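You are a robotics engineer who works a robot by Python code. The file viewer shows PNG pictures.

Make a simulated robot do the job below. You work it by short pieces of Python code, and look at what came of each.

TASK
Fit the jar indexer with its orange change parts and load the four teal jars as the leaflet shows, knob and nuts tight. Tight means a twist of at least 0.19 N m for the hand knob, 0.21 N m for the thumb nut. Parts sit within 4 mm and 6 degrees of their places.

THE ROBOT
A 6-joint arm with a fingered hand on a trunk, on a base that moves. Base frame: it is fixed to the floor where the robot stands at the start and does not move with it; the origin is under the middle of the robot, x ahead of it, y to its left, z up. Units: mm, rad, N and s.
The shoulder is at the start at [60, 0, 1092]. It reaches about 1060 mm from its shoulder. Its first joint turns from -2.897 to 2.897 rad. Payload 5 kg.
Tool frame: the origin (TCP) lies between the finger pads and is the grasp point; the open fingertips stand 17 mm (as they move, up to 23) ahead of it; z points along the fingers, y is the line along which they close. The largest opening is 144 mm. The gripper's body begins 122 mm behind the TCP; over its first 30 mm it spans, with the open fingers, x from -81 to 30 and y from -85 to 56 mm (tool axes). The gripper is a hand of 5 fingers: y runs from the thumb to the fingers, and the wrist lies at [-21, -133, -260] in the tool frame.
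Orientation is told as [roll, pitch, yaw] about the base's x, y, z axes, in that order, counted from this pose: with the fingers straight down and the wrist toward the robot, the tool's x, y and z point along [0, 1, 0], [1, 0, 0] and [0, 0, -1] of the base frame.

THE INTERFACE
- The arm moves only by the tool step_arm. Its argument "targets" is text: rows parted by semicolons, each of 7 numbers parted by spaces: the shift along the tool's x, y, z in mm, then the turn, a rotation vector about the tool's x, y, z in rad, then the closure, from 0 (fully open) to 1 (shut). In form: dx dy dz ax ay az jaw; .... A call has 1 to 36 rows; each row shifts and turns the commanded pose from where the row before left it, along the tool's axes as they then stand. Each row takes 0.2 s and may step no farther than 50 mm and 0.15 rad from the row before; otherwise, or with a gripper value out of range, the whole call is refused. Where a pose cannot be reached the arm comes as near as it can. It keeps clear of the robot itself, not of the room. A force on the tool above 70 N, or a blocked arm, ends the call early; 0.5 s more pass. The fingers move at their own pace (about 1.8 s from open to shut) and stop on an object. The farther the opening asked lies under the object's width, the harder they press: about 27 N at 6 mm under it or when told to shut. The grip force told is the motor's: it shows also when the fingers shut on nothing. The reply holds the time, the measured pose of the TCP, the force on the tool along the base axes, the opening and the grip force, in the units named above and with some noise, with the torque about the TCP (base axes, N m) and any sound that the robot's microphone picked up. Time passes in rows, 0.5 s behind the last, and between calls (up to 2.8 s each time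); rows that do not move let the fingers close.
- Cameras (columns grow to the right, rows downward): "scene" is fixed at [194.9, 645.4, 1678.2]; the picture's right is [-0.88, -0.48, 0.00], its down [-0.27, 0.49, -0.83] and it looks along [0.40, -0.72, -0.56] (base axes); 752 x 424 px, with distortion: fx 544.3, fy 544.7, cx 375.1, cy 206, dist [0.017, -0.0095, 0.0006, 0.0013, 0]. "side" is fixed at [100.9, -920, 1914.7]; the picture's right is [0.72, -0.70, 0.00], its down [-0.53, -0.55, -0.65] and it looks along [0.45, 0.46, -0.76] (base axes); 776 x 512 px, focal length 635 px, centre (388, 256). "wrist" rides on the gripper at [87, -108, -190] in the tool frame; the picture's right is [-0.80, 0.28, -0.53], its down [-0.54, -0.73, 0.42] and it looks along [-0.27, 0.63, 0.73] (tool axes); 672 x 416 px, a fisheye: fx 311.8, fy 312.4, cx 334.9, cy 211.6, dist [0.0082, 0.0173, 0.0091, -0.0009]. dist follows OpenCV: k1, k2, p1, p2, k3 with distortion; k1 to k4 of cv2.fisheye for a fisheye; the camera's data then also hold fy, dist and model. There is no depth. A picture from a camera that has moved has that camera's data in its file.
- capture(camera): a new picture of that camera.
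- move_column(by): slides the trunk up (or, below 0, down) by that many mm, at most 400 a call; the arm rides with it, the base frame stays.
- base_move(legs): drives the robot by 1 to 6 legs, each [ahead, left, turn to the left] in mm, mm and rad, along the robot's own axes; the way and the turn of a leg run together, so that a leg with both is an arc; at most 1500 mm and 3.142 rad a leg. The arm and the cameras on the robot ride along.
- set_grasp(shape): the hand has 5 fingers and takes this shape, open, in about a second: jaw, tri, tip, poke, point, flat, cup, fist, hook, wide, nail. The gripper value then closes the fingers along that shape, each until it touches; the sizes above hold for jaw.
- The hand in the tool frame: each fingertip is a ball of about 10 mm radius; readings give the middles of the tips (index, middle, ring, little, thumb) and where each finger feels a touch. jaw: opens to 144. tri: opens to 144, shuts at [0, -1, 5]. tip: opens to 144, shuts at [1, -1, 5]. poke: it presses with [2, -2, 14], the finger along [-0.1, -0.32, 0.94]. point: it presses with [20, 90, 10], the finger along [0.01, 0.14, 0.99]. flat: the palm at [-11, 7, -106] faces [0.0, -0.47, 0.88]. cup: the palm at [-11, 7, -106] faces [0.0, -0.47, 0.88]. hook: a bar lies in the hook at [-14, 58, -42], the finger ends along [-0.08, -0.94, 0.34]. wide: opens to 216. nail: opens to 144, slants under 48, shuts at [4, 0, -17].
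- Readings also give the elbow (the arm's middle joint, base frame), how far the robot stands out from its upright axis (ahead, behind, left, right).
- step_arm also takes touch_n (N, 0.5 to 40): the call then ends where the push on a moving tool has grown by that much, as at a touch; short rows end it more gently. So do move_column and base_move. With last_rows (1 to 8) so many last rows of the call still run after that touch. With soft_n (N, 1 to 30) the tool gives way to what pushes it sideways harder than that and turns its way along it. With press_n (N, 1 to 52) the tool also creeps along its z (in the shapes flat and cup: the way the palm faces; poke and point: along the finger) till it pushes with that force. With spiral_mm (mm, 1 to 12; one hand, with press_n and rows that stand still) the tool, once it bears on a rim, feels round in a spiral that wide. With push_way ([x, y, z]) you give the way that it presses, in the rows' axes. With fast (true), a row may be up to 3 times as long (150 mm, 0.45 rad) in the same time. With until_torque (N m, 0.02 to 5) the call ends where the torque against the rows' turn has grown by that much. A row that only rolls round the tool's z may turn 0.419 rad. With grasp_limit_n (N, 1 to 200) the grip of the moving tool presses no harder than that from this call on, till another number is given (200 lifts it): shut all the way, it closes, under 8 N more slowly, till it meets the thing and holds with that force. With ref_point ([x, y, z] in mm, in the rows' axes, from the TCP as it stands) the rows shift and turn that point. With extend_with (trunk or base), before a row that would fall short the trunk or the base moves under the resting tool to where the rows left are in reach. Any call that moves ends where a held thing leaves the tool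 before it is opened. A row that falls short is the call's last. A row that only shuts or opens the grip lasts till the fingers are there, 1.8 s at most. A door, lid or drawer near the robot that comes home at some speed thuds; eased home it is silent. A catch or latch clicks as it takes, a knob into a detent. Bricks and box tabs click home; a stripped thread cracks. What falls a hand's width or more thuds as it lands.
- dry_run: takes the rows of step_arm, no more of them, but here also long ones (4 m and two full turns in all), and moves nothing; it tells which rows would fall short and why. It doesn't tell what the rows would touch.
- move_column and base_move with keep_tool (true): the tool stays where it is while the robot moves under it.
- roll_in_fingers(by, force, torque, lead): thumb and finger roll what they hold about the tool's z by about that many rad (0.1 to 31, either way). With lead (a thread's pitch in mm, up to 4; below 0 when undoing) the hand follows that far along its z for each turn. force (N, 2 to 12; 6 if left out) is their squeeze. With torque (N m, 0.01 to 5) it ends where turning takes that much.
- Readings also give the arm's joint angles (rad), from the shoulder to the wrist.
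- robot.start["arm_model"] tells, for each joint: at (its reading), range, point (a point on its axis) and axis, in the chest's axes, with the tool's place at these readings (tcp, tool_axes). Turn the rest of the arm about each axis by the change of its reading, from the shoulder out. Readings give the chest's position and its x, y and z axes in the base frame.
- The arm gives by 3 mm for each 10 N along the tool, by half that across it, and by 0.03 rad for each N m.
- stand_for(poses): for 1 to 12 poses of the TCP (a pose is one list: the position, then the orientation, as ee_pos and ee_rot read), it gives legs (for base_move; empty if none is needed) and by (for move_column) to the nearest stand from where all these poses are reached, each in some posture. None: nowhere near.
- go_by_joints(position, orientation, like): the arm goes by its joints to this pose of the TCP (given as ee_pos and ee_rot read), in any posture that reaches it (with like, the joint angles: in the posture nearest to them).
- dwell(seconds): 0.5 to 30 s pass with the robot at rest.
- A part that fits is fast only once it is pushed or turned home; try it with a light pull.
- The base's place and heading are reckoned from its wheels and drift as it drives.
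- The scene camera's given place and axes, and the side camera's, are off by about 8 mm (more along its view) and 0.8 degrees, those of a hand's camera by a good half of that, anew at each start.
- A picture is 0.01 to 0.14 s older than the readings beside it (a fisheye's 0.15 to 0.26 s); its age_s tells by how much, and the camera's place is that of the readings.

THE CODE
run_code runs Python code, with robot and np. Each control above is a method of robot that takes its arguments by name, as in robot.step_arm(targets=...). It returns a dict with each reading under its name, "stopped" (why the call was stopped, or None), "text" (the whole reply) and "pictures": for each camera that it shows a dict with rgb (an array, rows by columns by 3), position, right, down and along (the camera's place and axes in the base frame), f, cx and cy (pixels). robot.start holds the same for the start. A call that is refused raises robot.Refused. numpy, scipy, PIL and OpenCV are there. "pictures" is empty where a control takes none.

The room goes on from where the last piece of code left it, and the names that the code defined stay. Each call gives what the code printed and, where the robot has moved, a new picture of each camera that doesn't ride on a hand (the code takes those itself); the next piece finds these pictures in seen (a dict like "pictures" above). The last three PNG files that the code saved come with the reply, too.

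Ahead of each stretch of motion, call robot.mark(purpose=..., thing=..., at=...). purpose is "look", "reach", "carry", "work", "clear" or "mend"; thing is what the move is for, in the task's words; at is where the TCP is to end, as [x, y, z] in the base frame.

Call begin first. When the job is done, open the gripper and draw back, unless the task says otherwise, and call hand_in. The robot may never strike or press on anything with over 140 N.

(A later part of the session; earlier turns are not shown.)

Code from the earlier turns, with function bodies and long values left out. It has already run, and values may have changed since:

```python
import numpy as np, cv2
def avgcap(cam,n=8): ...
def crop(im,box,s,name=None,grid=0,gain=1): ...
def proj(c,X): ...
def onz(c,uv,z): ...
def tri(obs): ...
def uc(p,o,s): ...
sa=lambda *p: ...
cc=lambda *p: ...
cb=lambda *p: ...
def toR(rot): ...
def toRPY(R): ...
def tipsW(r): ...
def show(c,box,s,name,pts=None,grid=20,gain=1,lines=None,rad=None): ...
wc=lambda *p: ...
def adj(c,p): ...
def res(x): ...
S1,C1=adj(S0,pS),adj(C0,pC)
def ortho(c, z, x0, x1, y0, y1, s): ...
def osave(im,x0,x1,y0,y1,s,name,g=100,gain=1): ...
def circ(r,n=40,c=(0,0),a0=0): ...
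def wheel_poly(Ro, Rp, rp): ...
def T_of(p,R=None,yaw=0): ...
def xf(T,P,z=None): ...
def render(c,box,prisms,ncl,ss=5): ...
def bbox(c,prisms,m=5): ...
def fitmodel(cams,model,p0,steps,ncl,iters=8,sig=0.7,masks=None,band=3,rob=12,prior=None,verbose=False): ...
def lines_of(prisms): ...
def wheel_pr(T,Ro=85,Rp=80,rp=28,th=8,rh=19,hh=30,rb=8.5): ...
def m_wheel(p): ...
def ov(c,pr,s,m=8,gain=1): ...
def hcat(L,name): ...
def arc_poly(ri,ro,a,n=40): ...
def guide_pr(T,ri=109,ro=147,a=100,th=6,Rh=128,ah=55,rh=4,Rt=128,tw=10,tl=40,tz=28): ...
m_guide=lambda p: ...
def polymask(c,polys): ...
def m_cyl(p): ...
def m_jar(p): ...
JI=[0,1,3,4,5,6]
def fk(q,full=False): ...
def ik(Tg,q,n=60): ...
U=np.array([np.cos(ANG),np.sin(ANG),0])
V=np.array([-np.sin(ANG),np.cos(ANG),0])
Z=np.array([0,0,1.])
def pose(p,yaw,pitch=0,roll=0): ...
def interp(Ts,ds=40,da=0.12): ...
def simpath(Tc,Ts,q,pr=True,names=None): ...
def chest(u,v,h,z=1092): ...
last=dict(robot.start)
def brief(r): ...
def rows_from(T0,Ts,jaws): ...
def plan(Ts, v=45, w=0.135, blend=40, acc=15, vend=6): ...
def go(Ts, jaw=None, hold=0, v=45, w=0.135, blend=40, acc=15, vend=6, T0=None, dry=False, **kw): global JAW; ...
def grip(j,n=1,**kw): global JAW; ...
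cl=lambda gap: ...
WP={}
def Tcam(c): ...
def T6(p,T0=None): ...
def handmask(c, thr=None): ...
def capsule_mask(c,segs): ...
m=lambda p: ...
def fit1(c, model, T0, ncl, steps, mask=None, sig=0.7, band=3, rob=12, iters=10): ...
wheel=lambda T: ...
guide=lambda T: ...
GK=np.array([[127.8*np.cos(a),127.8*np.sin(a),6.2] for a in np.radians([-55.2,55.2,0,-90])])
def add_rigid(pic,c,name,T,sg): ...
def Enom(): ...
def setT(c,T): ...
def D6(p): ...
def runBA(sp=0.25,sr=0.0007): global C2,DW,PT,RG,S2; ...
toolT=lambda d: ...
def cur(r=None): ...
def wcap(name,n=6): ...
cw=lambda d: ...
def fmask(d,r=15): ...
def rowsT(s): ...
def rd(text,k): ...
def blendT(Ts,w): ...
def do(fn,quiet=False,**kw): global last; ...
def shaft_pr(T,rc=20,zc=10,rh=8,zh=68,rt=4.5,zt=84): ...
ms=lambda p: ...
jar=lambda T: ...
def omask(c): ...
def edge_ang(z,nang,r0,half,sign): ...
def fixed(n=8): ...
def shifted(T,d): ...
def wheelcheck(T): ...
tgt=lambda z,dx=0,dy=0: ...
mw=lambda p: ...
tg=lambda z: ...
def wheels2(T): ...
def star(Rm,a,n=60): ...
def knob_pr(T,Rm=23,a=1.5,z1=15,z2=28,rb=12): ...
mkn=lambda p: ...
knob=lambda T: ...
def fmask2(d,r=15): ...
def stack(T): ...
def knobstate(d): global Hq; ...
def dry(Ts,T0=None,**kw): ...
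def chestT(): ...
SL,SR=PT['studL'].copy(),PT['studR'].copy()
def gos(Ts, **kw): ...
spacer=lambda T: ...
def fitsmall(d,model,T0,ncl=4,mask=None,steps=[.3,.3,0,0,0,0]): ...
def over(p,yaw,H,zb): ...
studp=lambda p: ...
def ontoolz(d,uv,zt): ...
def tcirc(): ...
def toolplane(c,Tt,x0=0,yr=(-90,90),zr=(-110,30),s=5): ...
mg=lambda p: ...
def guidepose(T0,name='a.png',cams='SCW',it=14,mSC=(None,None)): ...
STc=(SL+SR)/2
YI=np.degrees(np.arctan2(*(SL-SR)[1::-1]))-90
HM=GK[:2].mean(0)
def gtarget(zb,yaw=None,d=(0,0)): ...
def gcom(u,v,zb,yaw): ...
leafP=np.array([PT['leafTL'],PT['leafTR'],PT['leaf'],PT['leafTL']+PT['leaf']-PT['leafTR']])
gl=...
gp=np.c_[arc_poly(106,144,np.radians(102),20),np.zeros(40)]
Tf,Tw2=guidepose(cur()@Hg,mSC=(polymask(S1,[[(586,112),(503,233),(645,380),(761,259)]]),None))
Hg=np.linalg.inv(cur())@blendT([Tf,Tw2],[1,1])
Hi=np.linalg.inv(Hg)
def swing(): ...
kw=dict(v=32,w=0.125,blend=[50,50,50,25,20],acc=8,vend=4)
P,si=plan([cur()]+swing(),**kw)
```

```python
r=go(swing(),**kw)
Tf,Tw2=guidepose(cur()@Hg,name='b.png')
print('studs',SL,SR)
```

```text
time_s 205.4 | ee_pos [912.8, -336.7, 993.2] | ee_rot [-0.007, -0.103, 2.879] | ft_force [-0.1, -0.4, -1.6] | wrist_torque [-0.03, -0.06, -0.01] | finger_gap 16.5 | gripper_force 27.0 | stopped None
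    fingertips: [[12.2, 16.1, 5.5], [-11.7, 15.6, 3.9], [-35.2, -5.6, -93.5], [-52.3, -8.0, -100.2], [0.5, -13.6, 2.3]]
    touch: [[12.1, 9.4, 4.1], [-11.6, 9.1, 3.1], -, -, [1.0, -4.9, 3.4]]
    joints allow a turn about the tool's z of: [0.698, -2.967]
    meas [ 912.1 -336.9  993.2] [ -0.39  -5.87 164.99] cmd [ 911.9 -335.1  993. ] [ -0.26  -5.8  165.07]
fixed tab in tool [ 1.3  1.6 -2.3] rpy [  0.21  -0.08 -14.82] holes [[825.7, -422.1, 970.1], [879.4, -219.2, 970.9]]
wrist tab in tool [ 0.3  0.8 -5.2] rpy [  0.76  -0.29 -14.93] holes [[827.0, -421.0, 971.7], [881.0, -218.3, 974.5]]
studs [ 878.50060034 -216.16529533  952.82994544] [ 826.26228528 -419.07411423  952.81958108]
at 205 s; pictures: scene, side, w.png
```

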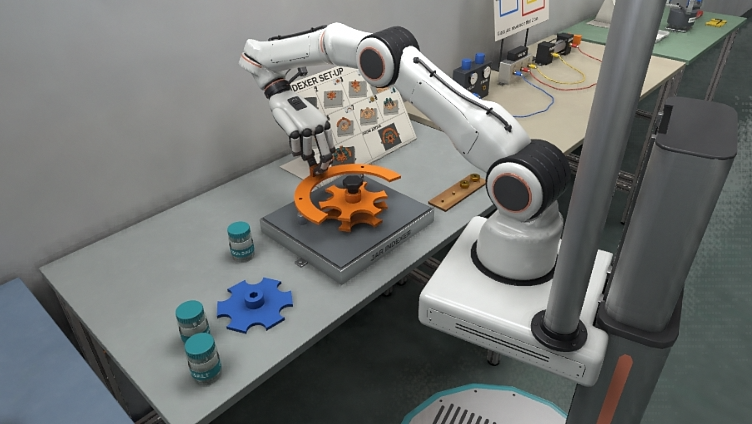

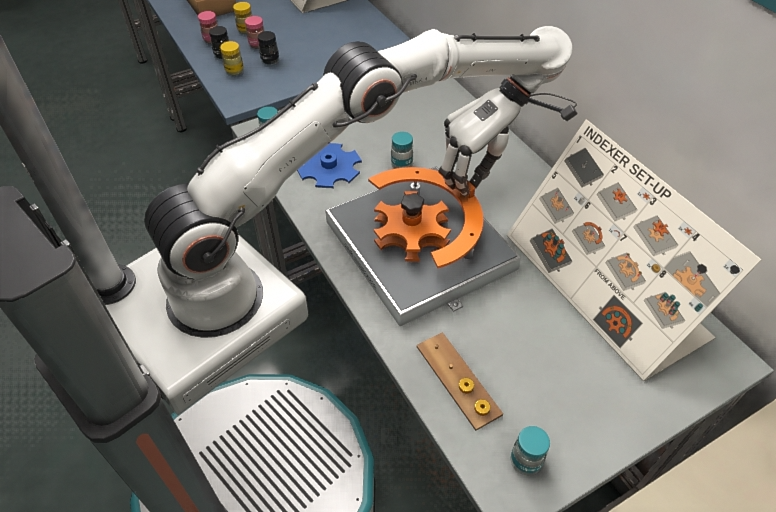

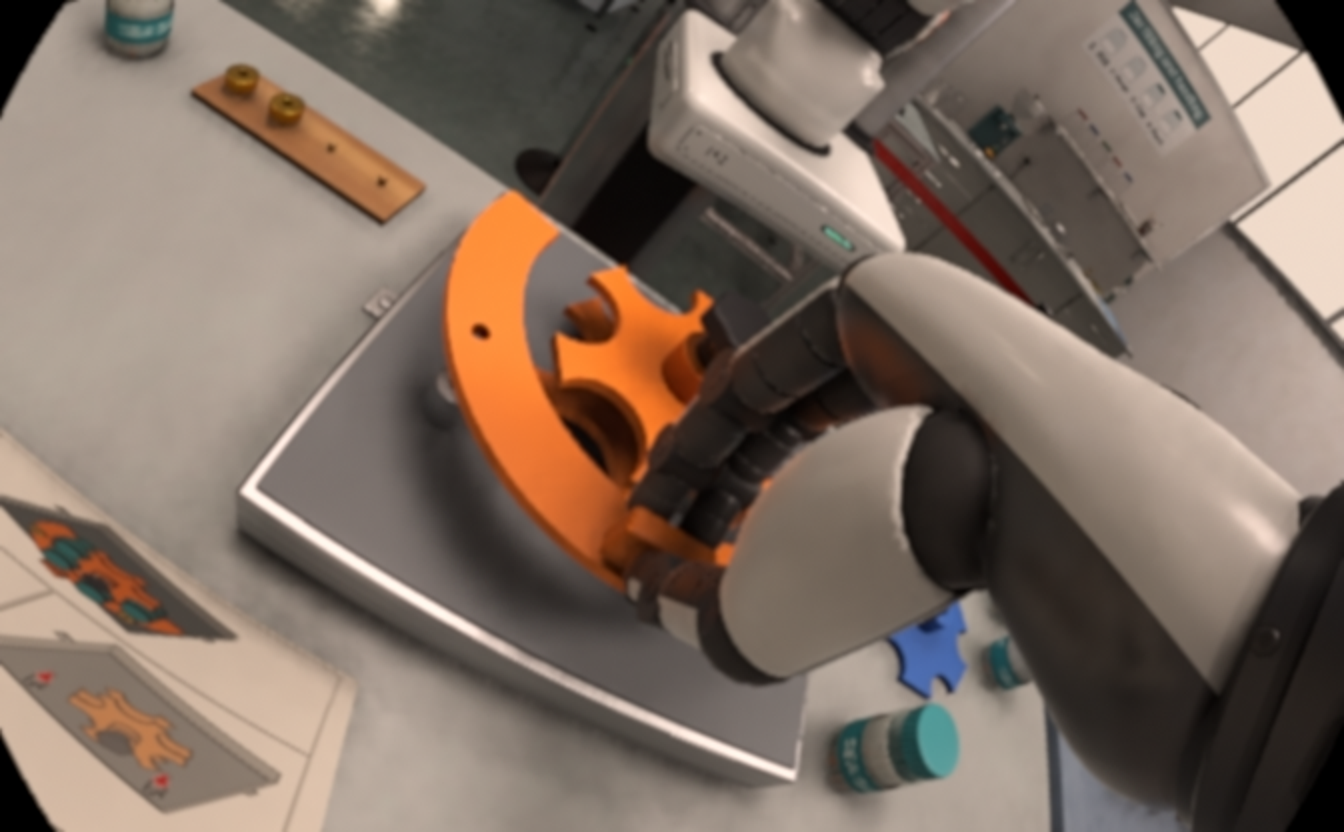

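```python
Hg=np.linalg.inv(cur())@Tf; Hi=np.linalg.inv(Hg)
r=go([gtarget(956)@Hi],v=4,acc=3,vend=3,hold=1)
Tf,Tw2=guidepose(cur()@Hg,name='b.png')
Sn,Cn=fixed(12); ims=[]
for c in(Sn,Cn):
    for h,s_ in zip(xf(Tf,GK[:2]),(SR,SL)):
        c0=proj(c,h)[0].round().astype(int); box=(c0[0]-9,c0[1]-8,c0[0]+9,c0[1]+14)
        ims.append(show(c,box,22,None,[h,[s_[0],s_[1],h[2]]],grid=5))
hcat(ims,'a.png')
print(xf(Tf,GK[:2])-[SR,SL])
```

```text
time_s 206.3 | ee_pos [912.5, -333.1, 985.7] | ee_rot [-0.001, -0.107, 2.891] | ft_force [0.2, 0.6, -1.7] | wrist_torque [-0.04, -0.05, 0.02] | finger_gap 16.5 | gripper_force 27.0 | stopped None
    fingertips: [[12.2, 16.1, 5.5], [-11.7, 15.6, 3.9], [-35.2, -5.6, -93.5], [-52.3, -8.0, -100.2], [0.5, -13.6, 2.3]]
    touch: [[11.9, 8.8, 3.9], [-11.6, 8.5, 2.6], -, -, [1.3, -5.0, 3.2]]
    joints allow a turn about the tool's z of: [0.698, -2.967]
    meas [ 912.5 -332.6  985.3] [ -0.07  -6.11 165.64] cmd [ 912.  -331.8  984.7] [ -0.06  -5.94 165.48]
fixed tab in tool [ 1.3  1.5 -2.8] rpy [ -0.1    0.05 -14.2 ] holes [[826.9, -419.9, 963.1], [878.4, -216.4, 962.7]]
wrist tab in tool [ 0.   0.7 -5.1] rpy [  0.23  -0.39 -14.49] holes [[828.0, -418.4, 964.3], [880.5, -215.2, 965.1]]
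[[ 0.61408085 -0.83229817 10.28876548]
 [-0.14434805 -0.26702083  9.90902679]]
at 206 s; pictures: scene, side, w.png, b.png, a.png
```

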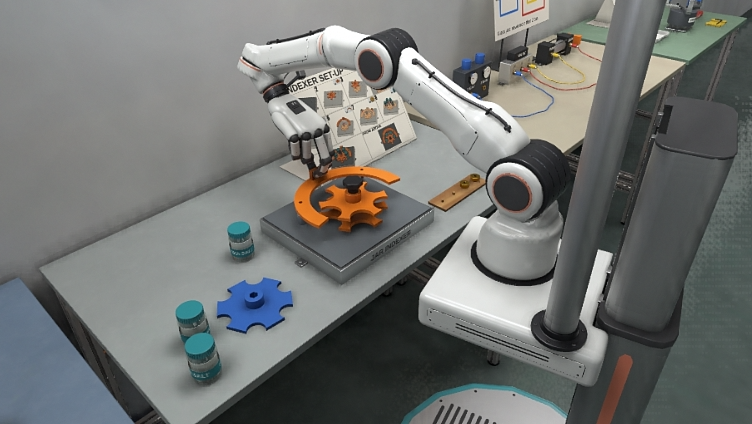

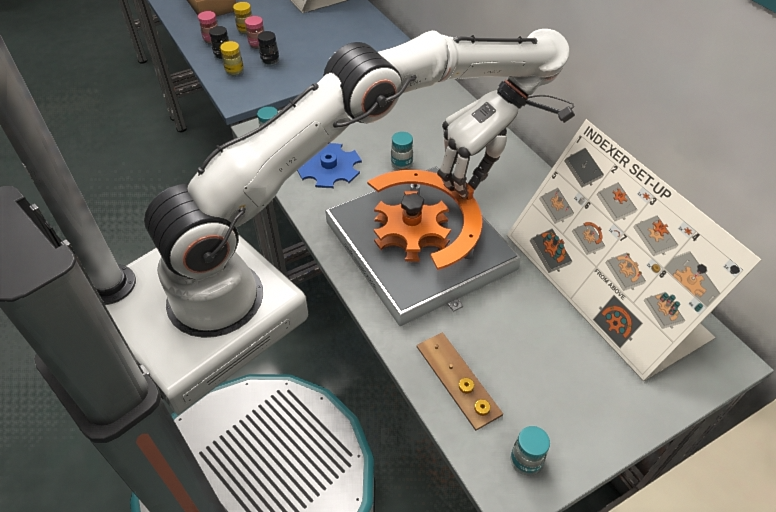

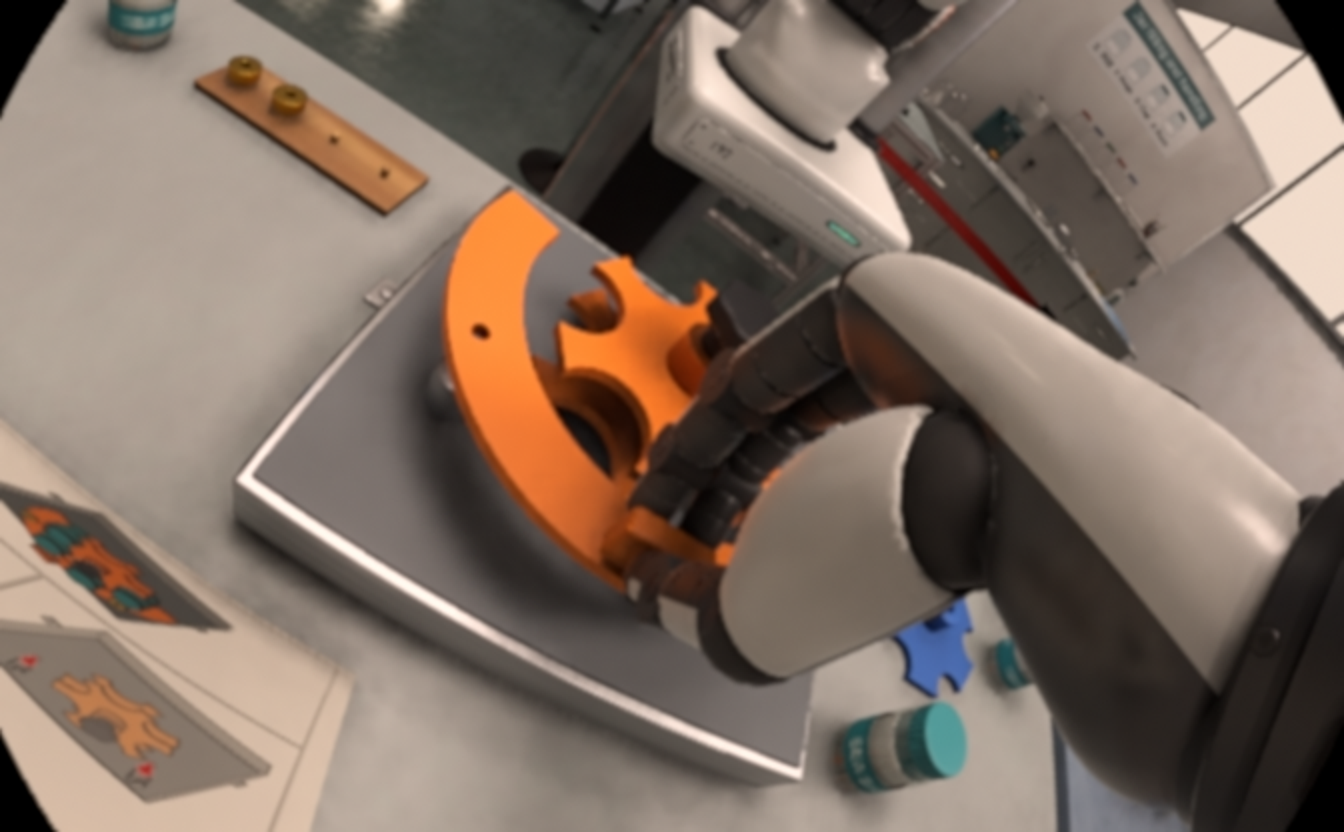

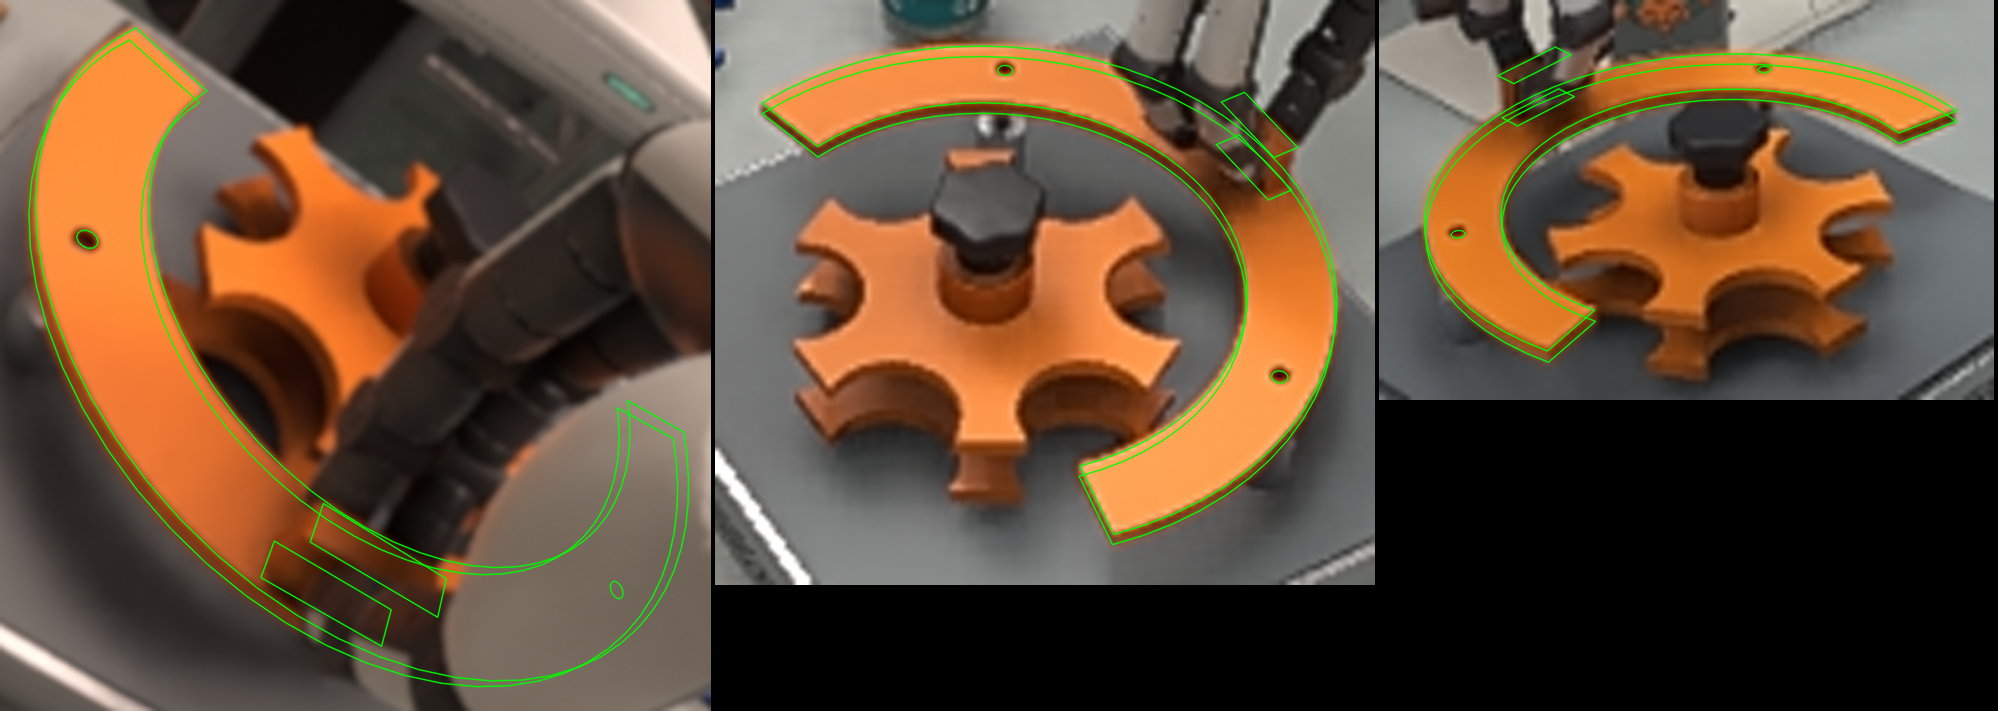

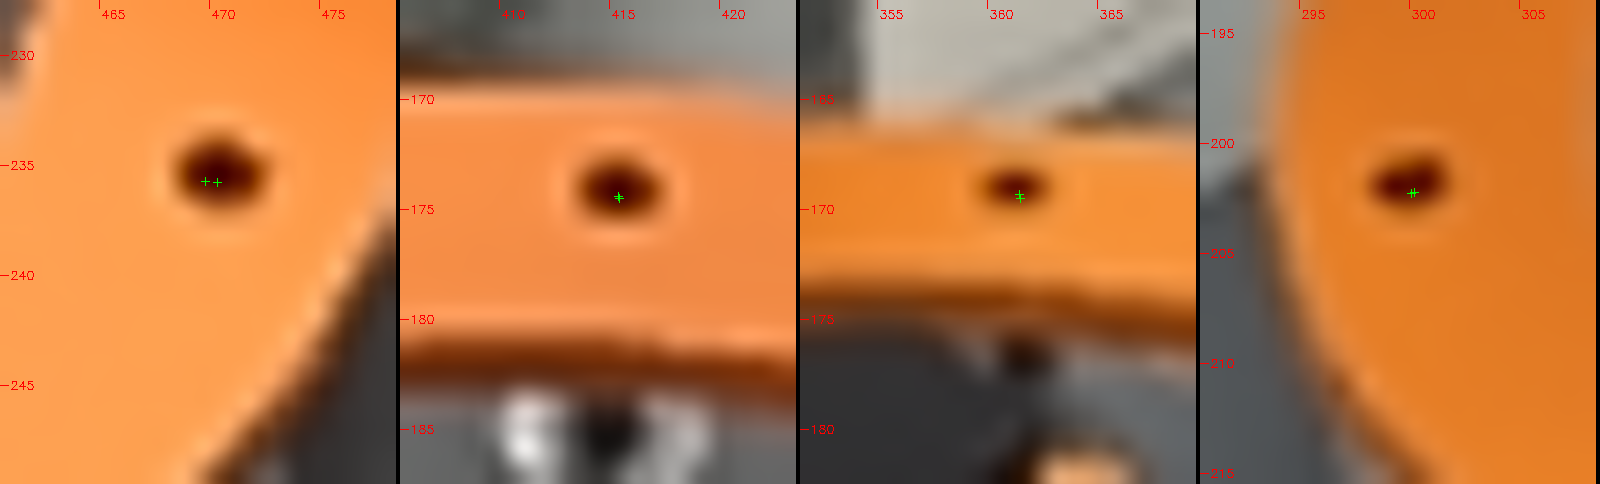

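```python
Hg=np.linalg.inv(cur())@Tf; Hi=np.linalg.inv(Hg)
r=go([gtarget(954.5,d=(-.3,0))@Hi,gtarget(927,d=(-.3,0))@Hi],v=3,acc=2,vend=3,blend=1,touch_n=4)
Tf,Tw2=guidepose(cur()@Hg,name='b.png')
print(xf(Tf,GK[:2])-[SR,SL])
```

```text
time_s 209.0 | ee_pos [913.7, -332.5, 956.2] | ee_rot [-0.001, -0.105, 2.88] | ft_force [2.4, -2.4, 1.8] | wrist_torque [-0.02, 0.01, 0.02] | finger_gap 16.2 | gripper_force 26.8 | stopped None
    fingertips: [[11.2, 14.2, 4.2], [-11.9, 15.4, 3.0], [-35.2, -5.6, -93.5], [-52.3, -8.0, -100.2], [1.6, -14.2, 2.9]]
    touch: [[11.6, 8.7, 3.9], [-12.0, 8.2, 3.0], -, -, [1.3, -5.3, 3.1]]
    joints allow a turn about the tool's z of: [0.698, -2.967]
    meas [ 912.7 -332.5  956.1] [ -0.07  -6.08 165.05] cmd [ 911.7 -331.8  955.3] [ -0.13  -5.94 165.2 ]
fixed tab in tool [ 0.7  0.6 -3.9] rpy [ -0.19   5.08 -14.54] holes [[825.3, -418.6, 940.2], [877.9, -215.4, 939.5]]
wrist tab in tool [ 1.6 -2.8 -8.6] rpy [ -0.08   3.78 -15.63] holes [[827.6, -418.9, 942.9], [884.1, -216.8, 942.6]]
[[ -0.98366702   0.49078462 -12.58464337]
 [ -0.58510631   0.75897484 -13.29159132]]
at 209 s; pictures: scene, side, w.png
```

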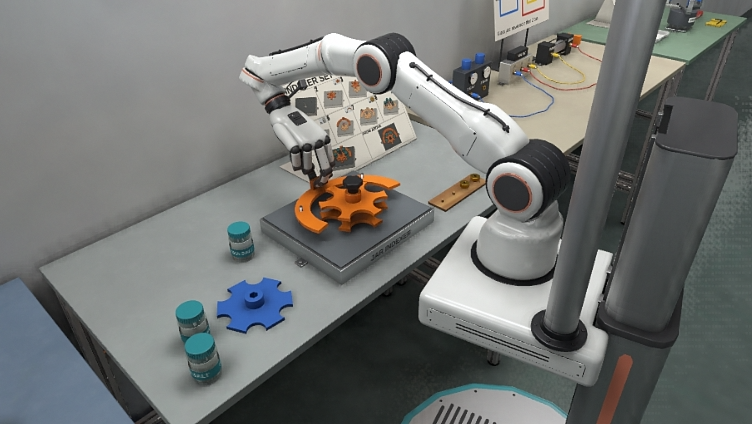

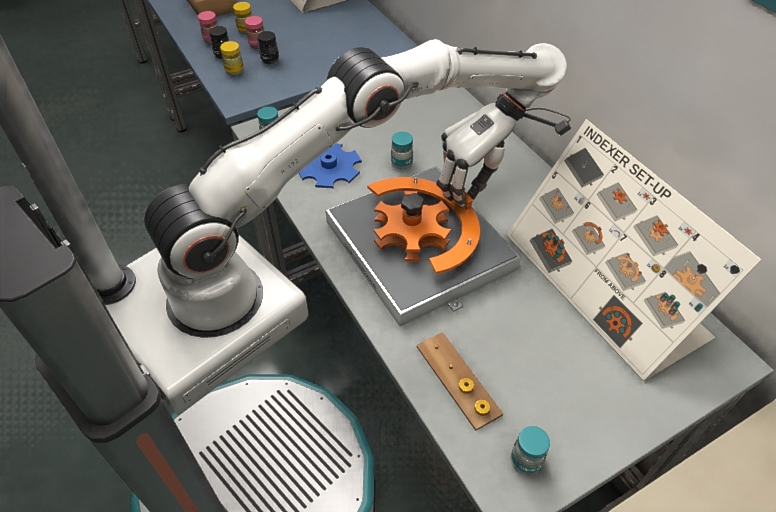

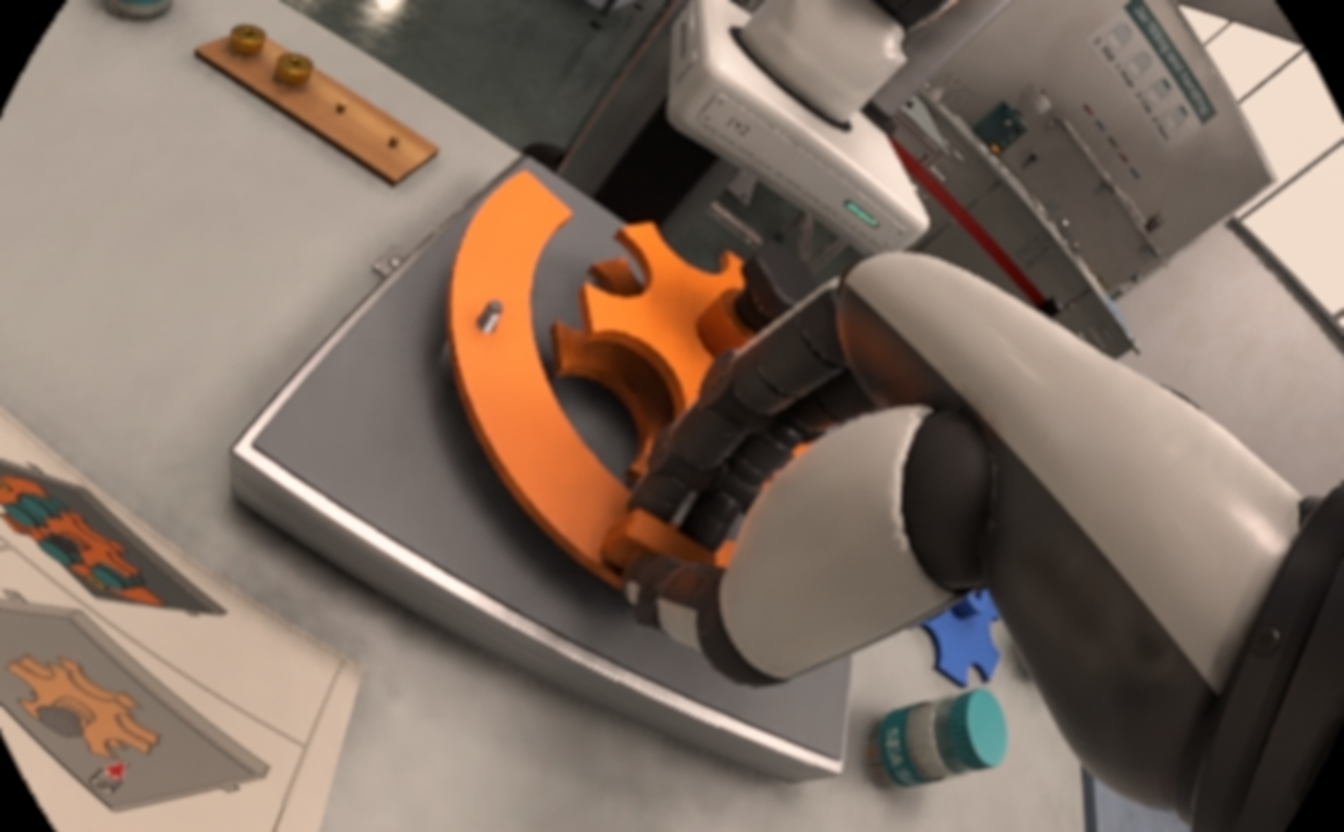

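```python
A=cur(); B=shifted(A,[0,0,4.0]-0.8*U)
JAW=cl(30)
r=do('step_arm',targets=rows_from(A,[shifted(A,[0,0,2]),B,B],[1,1,JAW]))
Tf,Tw2=guidepose(gtarget(932),name='c.png')
print(xf(Tf,GK[:2])-[SR,SL])
```

```text
time_s 210.9 | ee_pos [911.3, -331.6, 959.8] | ee_rot [-0.007, -0.102, 2.882] | ft_force [0.1, 0.0, 0.2] | wrist_torque [0.0, 0.03, -0.03] | finger_gap 28.9 | gripper_force 0.0 | stopped None
    fingertips: [[11.8, 23.8, 6.1], [-12.8, 25.4, 5.7], [-36.5, -10.1, -80.4], [-51.5, -13.0, -89.8], [-0.3, -26.3, 3.8]]
    joints allow a turn about the tool's z of: [0.698, -2.967]
    meas [ 911.4 -331.9  959.8] [ -0.43  -5.84 165.16] cmd [ 911.1 -331.7  959.4] [ -0.21  -5.91 165.19]
fixed tab in tool [ 0.5  1.8 -3.2] rpy [ -0.14   0.1  -14.55] holes [[825.2, -418.4, 938.4], [878.0, -215.3, 937.9]]
wrist tab in tool [ 3.1  0.2 -8.9] rpy [ -0.33  -1.31 -15.96] holes [[825.2, -419.6, 942.8], [882.9, -217.8, 941.6]]
[[ -1.02896269   0.6348743  -14.42407428]
 [ -0.54063504   0.88030665 -14.95817671]]
at 211 s; pictures: scene, side, w.png, c.png
```

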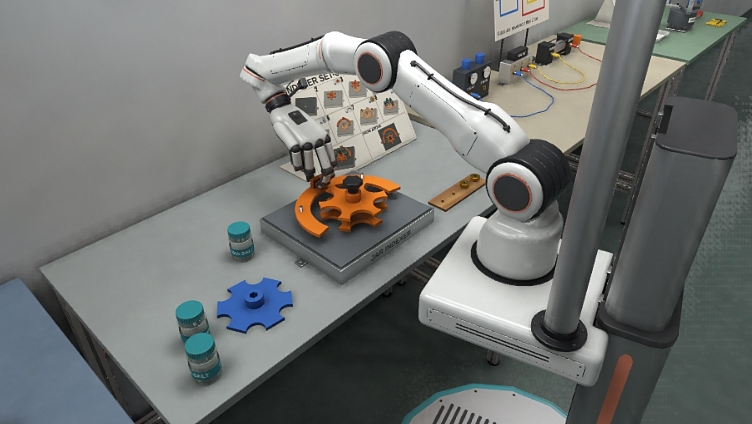

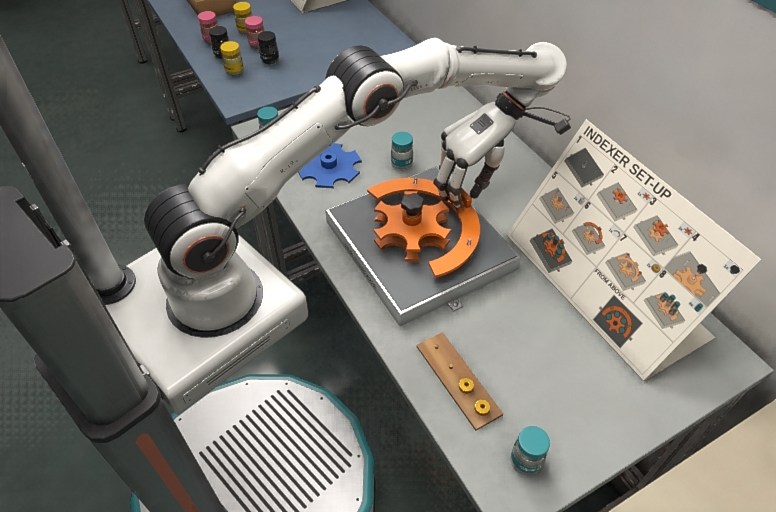

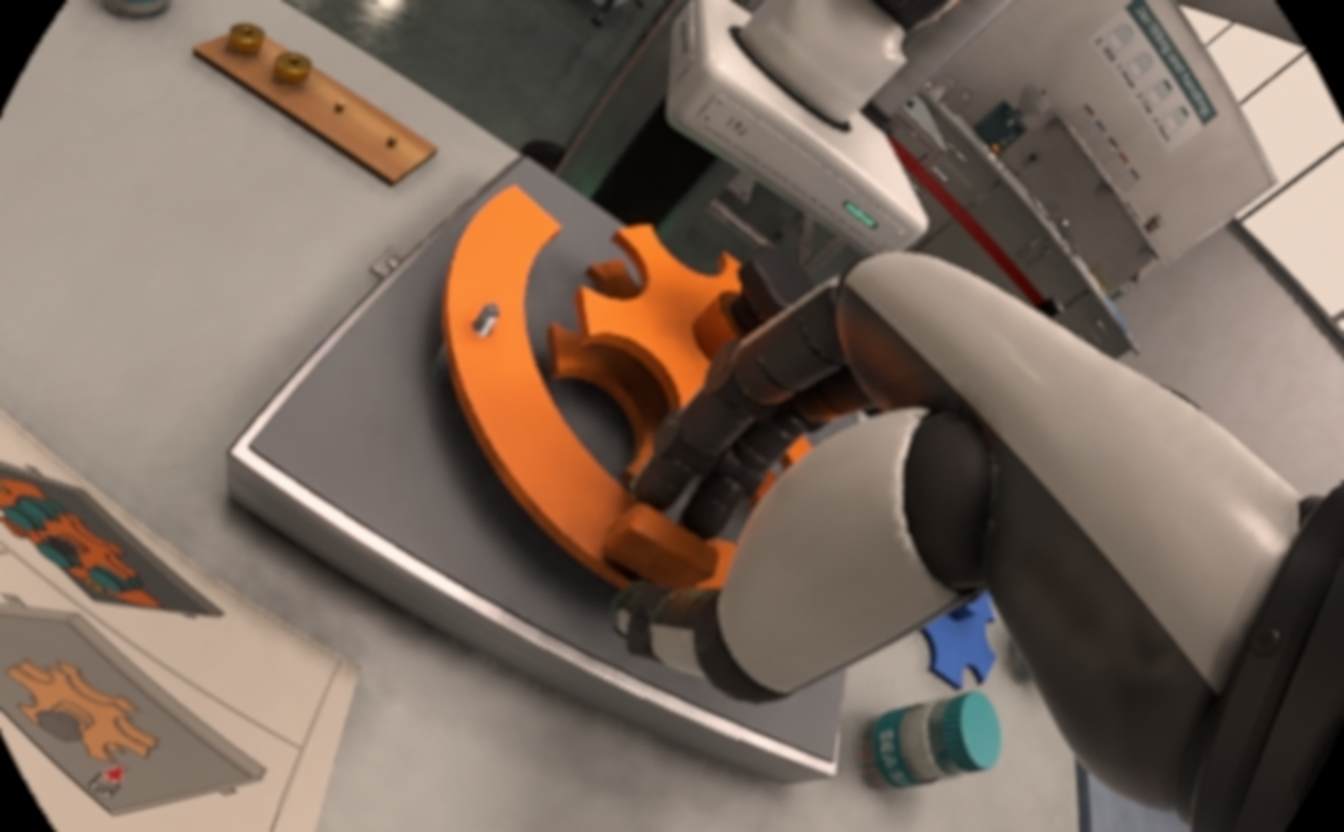

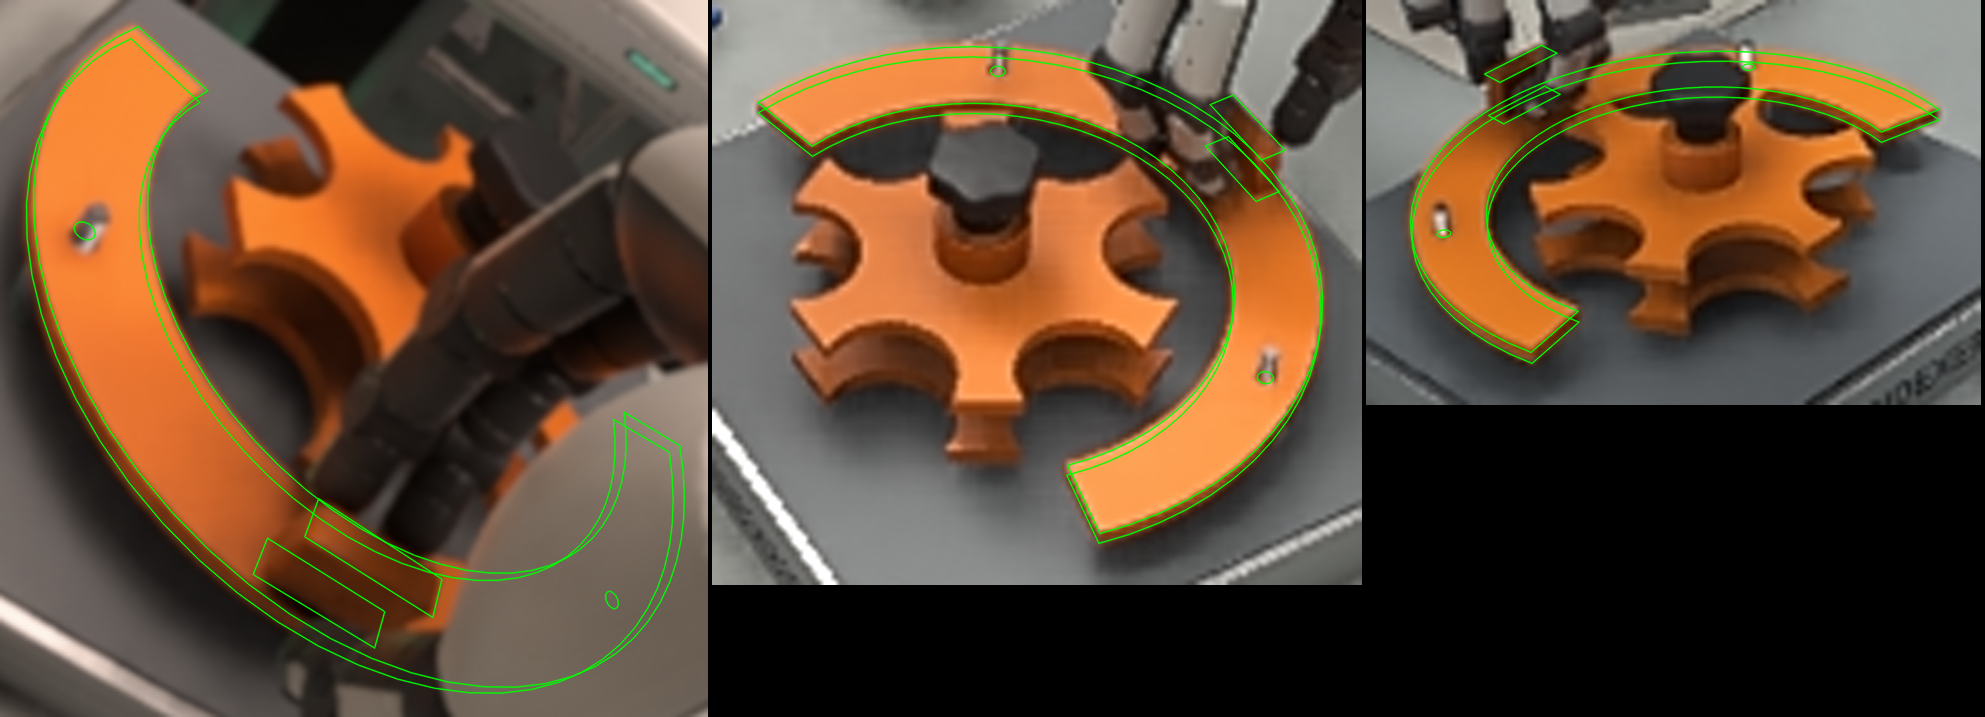

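```python
GF=Tf.copy()
nutm=lambda p:[(T_of([p[0],p[1],0]),circ(p[4]),p[2],p[3],1,2),(T_of([p[0],p[1],0]),circ(p[5],16),p[3],p[3],None,3)]
ims=[]
for k,n_ in(('aa','n2'),('tmp','n1'),('tmp','n2'),('v','n1')):
    d=cw(WP[k]); p=fitmodel([d],nutm,[*PT[n_][:2],868,882.2,13.5,3.8],[.4,.4,.5,0,.3,.3],4,iters=12,sig=1.0,rob=20,masks=[handmask(d)]); print(k,n_,p.round(1))
    ims.append(crop(d['rgb'],bbox(d,nutm(p),8),11,gain=1.5))
hcat(ims,'a.png')
N1,N2=PT['n1'].copy(),PT['n2'].copy()
A=cur()
for dz in(0,-90):
    Tc=chestT(); Tc[2,3]+=dz; print(dz)
    Ts=[shifted(A,[0,0,35]-8*U),pose([850,-370,1060],-165),pose([780,-480,1040],-80),pose([690,-590,980],-20),pose([*N1[:2],930],-10),pose([*N1[:2],885],-10),pose([*N1[:2],950],-10),pose([780,-450,1045],-15),pose([*SL[:2],1020],-49.6),pose([*SL[:2],955],-49.6),pose([*SL[:2],1045],-49.6),pose([780,-450,1045],-15),pose([*N2[:2],885],-10),pose([*SR[:2],1000],20),pose([*SR[:2],955],20),pose([*SR[:2],955],-40)]
    if dz==0: simpath(Tc,[A]+Ts,np.array(last['joint angles'])); print(dry(Ts))
    else: simpath(Tc,Ts[3:],np.array([1,0,0,2.2,.5,.7,-1.4]))
```

```text
code8:46: RuntimeWarning: Mean of empty slice.
  yy,xx=np.nonzero(m); X=(xx-xx.mean())/max(xx.std(),1); Y=(yy-yy.mean())/max(yy.std(),1)
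numpy/_core/_methods.py:144: RuntimeWarning: invalid value encountered in scalar divide
  ret = ret.dtype.type(ret / rcount)
numpy/_core/_methods.py:222: RuntimeWarning: Degrees of freedom <= 0 for slice
  ret = _var(a, axis=axis, dtype=dtype, out=out, ddof=ddof,
numpy/_core/_methods.py:180: RuntimeWarning: invalid value encountered in divide
  arrmean = um.true_divide(arrmean, div, out=arrmean,
numpy/_core/_methods.py:214: RuntimeWarning: invalid value encountered in scalar divide
  ret = ret.dtype.type(ret / rcount)
Traceback (most recent call last):
  File "code69", line 6, in <module>
    d=cw(WP[k]); p=fitmodel([d],nutm,[*PT[n_][:2],868,882.2,13.5,3.8],[.4,.4,.5,0,.3,.3],4,iters=12,sig=1.0,rob=20,masks=[handmask(d)]); print(k,n_,p.round(1))
                   ~~~~~~~~^^^^^^^^^^^^^^^^^^^^^^^^^^^^^^^^^^^^^^^^^^^^^^^^^^^^^^^^^^^^^^^^^^^^^^^^^^^^^^^^^^^^^^^^^^^^^^^^^^^^^^^^^^^^
  File "code8", line 48, in fitmodel
    D0=D(A); w=np.ones(len(X)); reg=np.tile([1e-3,3,3],ncl)
  File "code8", line 47, in <lambda>
    B=np.stack([np.ones_like(X),X,Y],1); D=lambda A:(A[m][:,:,None]*B[:,None,:]).reshape(len(X),-1)
                                                    ~~~~~~~~~~~~~~~~~~~~~~~~~~~~~~~~~~~~^^^^^^^^^^^
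ValueError: cannot reshape array of size 0 into shape (0,newaxis)
at 211 s; pictures: none, as the robot has not moved
```

```python
ims=[]
for k,n_ in(('aa','n2'),('tmp','n1'),('tmp','n2'),('v','n1')):
    d=cw(WP[k]); p=fitmodel([d],nutm,[*PT[n_][:2],868,882.2,13.5,3.8],[.4,.4,.5,0,.3,.3],4,iters=12,sig=1.0,rob=20); print(k,n_,p.round(1))
    ims.append(ov(d,nutm(p),11,gain=1.5))
hcat(ims,'a.png')
N1,N2=PT['n1'].copy(),PT['n2'].copy()
A=cur()
for dz in(0,-90):
    Tc=chestT(); Tc[2,3]+=dz; print(dz)
    Ts=[shifted(A,[0,0,35]-8*U),pose([850,-370,1060],-165),pose([780,-480,1040],-80),pose([690,-590,980],-20),pose([*N1[:2],930],-10),pose([*N1[:2],885],-10),pose([*N1[:2],950],-10),pose([780,-450,1045],-15),pose([*SL[:2],1020],-49.6),pose([*SL[:2],955],-49.6),pose([*SL[:2],1045],-49.6),pose([780,-450,1045],-15),pose([*N2[:2],885],-10),pose([*SR[:2],1000],20),pose([*SR[:2],955],20),pose([*SR[:2],955],-40)]
    if dz==0: simpath(Tc,[A]+Ts,np.array(last['joint angles'])); print(dry(Ts[:10]))
    else: simpath(Tc,Ts[3:],np.array([1,0,0,2.2,.5,.7,-1.4]))
```

```text
aa n2 [ 595.5 -659.3  868.9  882.2   13.9    3.8]
tmp n1 [ 609.  -610.4  867.   882.2   13.9    4. ]
tmp n2 [ 596.2 -659.   867.1  882.2   13.6    4.8]
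v n1 [ 607.3 -611.1  870.3  882.2   13.7    3.6]
0
0 err 0.1 smin 0.14 dq 0.08 [ 0.2   0.96  0.95 -1.    2.59  2.15] elbow [ 671. -275. 1343.]
1 err 0.0 smin 0.17 dq 0.09 [ 0.17  0.58  1.4  -1.02  2.19  1.98] elbow [ 587. -251. 1448.]
2 err 0.0 smin 0.29 dq 0.12 [ 0.36  0.03  2.21 -1.1   0.87  1.43] elbow [ 412. -233. 1526.]
3 err 0.1 smin 0.07 dq 0.98 [ 1.07  0.16  2.24  0.96  0.53 -1.79] elbow [ 410. -297. 1517.]
4 err 0.1 smin 0.22 dq 0.19 [ 1.3   0.29  2.24  0.95  0.75 -2.27] elbow [ 401. -348. 1502.]
5 err 0.0 smin 0.25 dq 0.08 [ 1.3   0.4   2.23  1.1   0.7  -2.43] elbow [ 411. -382. 1484.]
6 err 0.0 smin 0.27 dq 0.12 [ 1.3   0.24  2.23  0.88  0.77 -2.21] elbow [ 397. -333. 1508.]
7 err 0.1 smin 0.16 dq 0.24 [ 0.67 -0.08  2.32  0.59  0.44 -1.1 ] elbow [ 374. -222. 1529.]
8 err 0.1 smin 0.10 dq 0.70 [-0.2   0.13  2.15 -1.13  0.86  1.5 ] elbow [ 447. -198. 1519.]
9 err 0.0 smin 0.27 dq 0.13 [-0.2   0.26  2.19 -1.26  0.75  1.75] elbow [ 489. -189. 1505.]
10 err 0.0 smin 0.29 dq 0.12 [-0.2   0.09  2.13 -1.09  0.91  1.42] elbow [ 433. -201. 1522.]
11 err 0.1 smin 0.11 dq 0.67 [ 0.67 -0.08  2.32  0.59  0.44 -1.1 ] elbow [ 374. -222. 1529.]
12 err 0.0 smin 0.17 dq 0.24 [ 1.36  0.48  2.09  0.97  0.76 -2.37] elbow [ 407. -408. 1470.]
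13 err 0.0 smin 0.27 dq 0.08 [ 0.67  0.21  2.12  0.74  0.79 -1.94] elbow [ 451. -283. 1512.]
14 err 0.0 smin 0.27 dq 0.07 [ 0.67  0.29  2.14  0.88  0.72 -2.07] elbow [ 474. -301. 1501.]
15 err 1.2 smin 0.00 dq 0.37 [ 0.37  0.15  2.34  1.79 -0.23 -1.42] elbow [ 449. -248. 1517.]
every row is in reach
fingertips at the last pose, as now bent (base frame): [[903.0, -227.0, 948.0], [885.0, -244.0, 948.0], [844.0, -232.0, 1034.0], [831.0, -239.0, 1044.0], [862.0, -196.0, 950.0]]
-90
0 err 0.0 smin 0.28 dq 0.27 [ 1.3   0.1   2.19  0.67  0.89 -2.01] elbow [ 384. -286. 1432.]
1 err 0.0 smin 0.30 dq 0.07 [ 1.3   0.19  2.22  0.8   0.81 -2.13] elbow [ 392. -315. 1424.]
2 err 0.0 smin 0.32 dq 0.10 [ 1.3   0.06  2.18  0.62  0.93 -1.96] elbow [ 381. -274. 1434.]
3 err 0.0 smin 0.23 dq 0.19 [ 0.67 -0.2   2.19  0.27  0.68 -0.88] elbow [ 339. -195. 1438.]
4 err 0.1 smin 0.19 dq 0.43 [-0.2   0.    2.05 -1.03  1.04  1.22] elbow [ 403. -207. 1437.]
5 err 0.0 smin 0.33 dq 0.10 [-0.2   0.09  2.13 -1.09  0.91  1.42] elbow [ 433. -201. 1432.]
6 err 0.0 smin 0.35 dq 0.10 [-0.2  -0.02  2.02 -1.01  1.1   1.15] elbow [ 394. -209. 1438.]
7 err 0.1 smin 0.19 dq 0.42 [ 0.67 -0.2   2.19  0.27  0.68 -0.88] elbow [ 339. -195. 1438.]
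8 err 0.0 smin 0.24 dq 0.18 [ 1.36  0.29  2.08  0.73  0.87 -2.13] elbow [ 394. -349. 1412.]
9 err 0.0 smin 0.33 dq 0.08 [ 0.67  0.07  2.03  0.51  0.96 -1.75] elbow [ 414. -254. 1434.]
10 err 0.0 smin 0.33 dq 0.06 [ 0.67  0.13  2.08  0.62  0.87 -1.83] elbow [ 431. -267. 1429.]
11 err 0.1 smin 0.11 dq 0.47 [ 0.37 -0.04  2.28 -0.71  0.4   0.75] elbow [ 388. -224. 1438.]
at 211 s; pictures: scene, side, a.png
```

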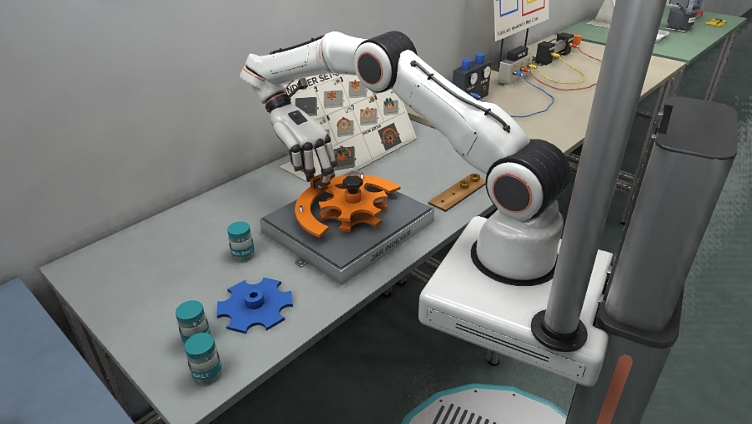

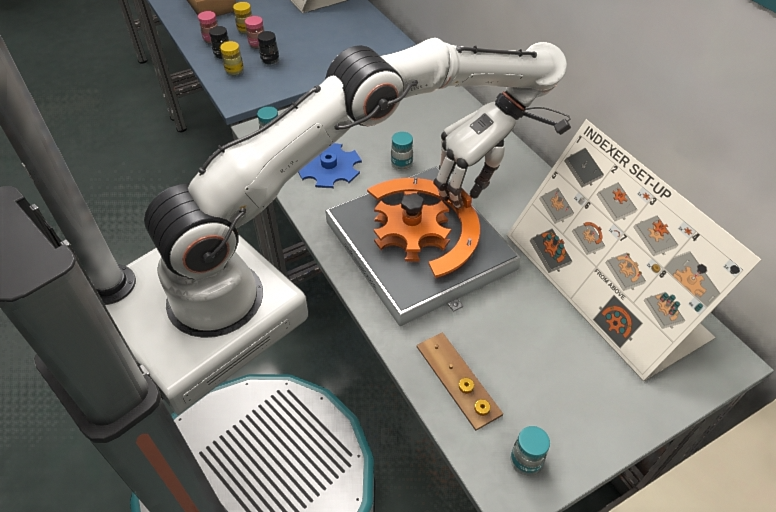

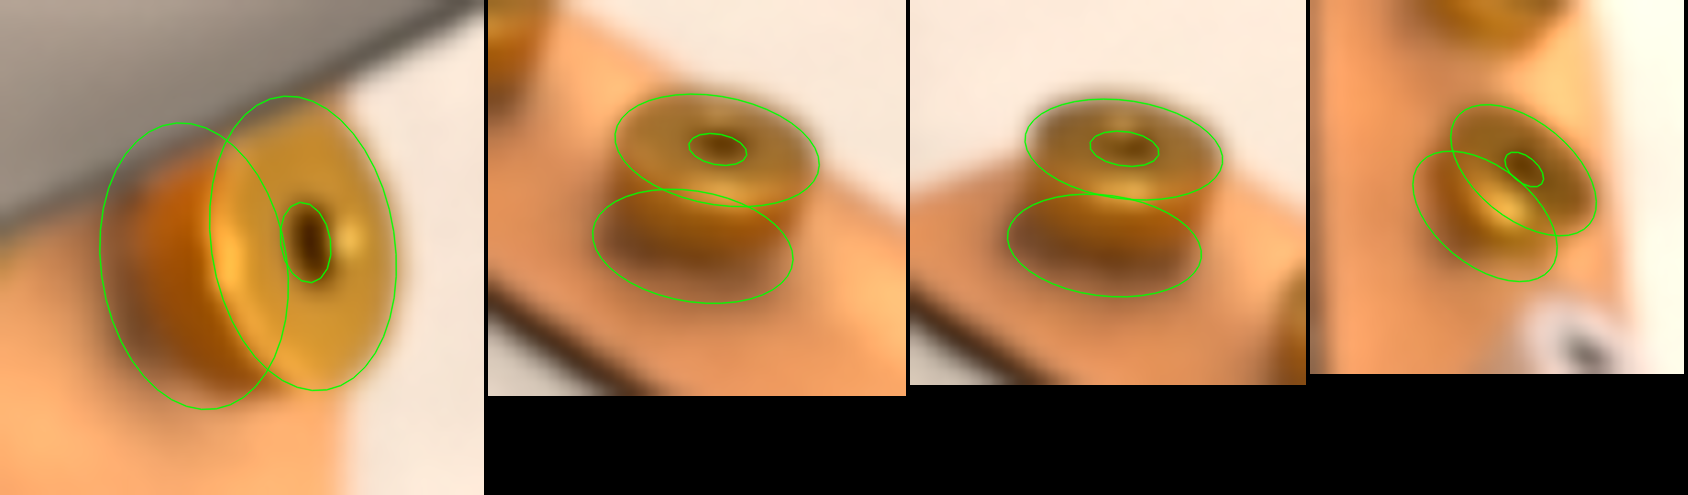

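```python
a=crop(WP['n']['rgb'],(105,28,145,64),14,gain=1.3); b=crop(WP['n']['rgb'],(20,55,115,115),9,gain=1.3)
hcat([a,b],'a.png')
d=avgcap('wrist',30); a=crop(d['rgb'],(105,5,205,80),14,gain=1.3); hcat([a],'b.png')
hcat([crop(WP['aa']['rgb'],(420,310,465,355),16,gain=1.3),crop(WP['o']['rgb'],(60,90,200,200),7,gain=1.2)],'c.png')
```

```text
at 211 s; pictures: a.png, b.png, c.png
```

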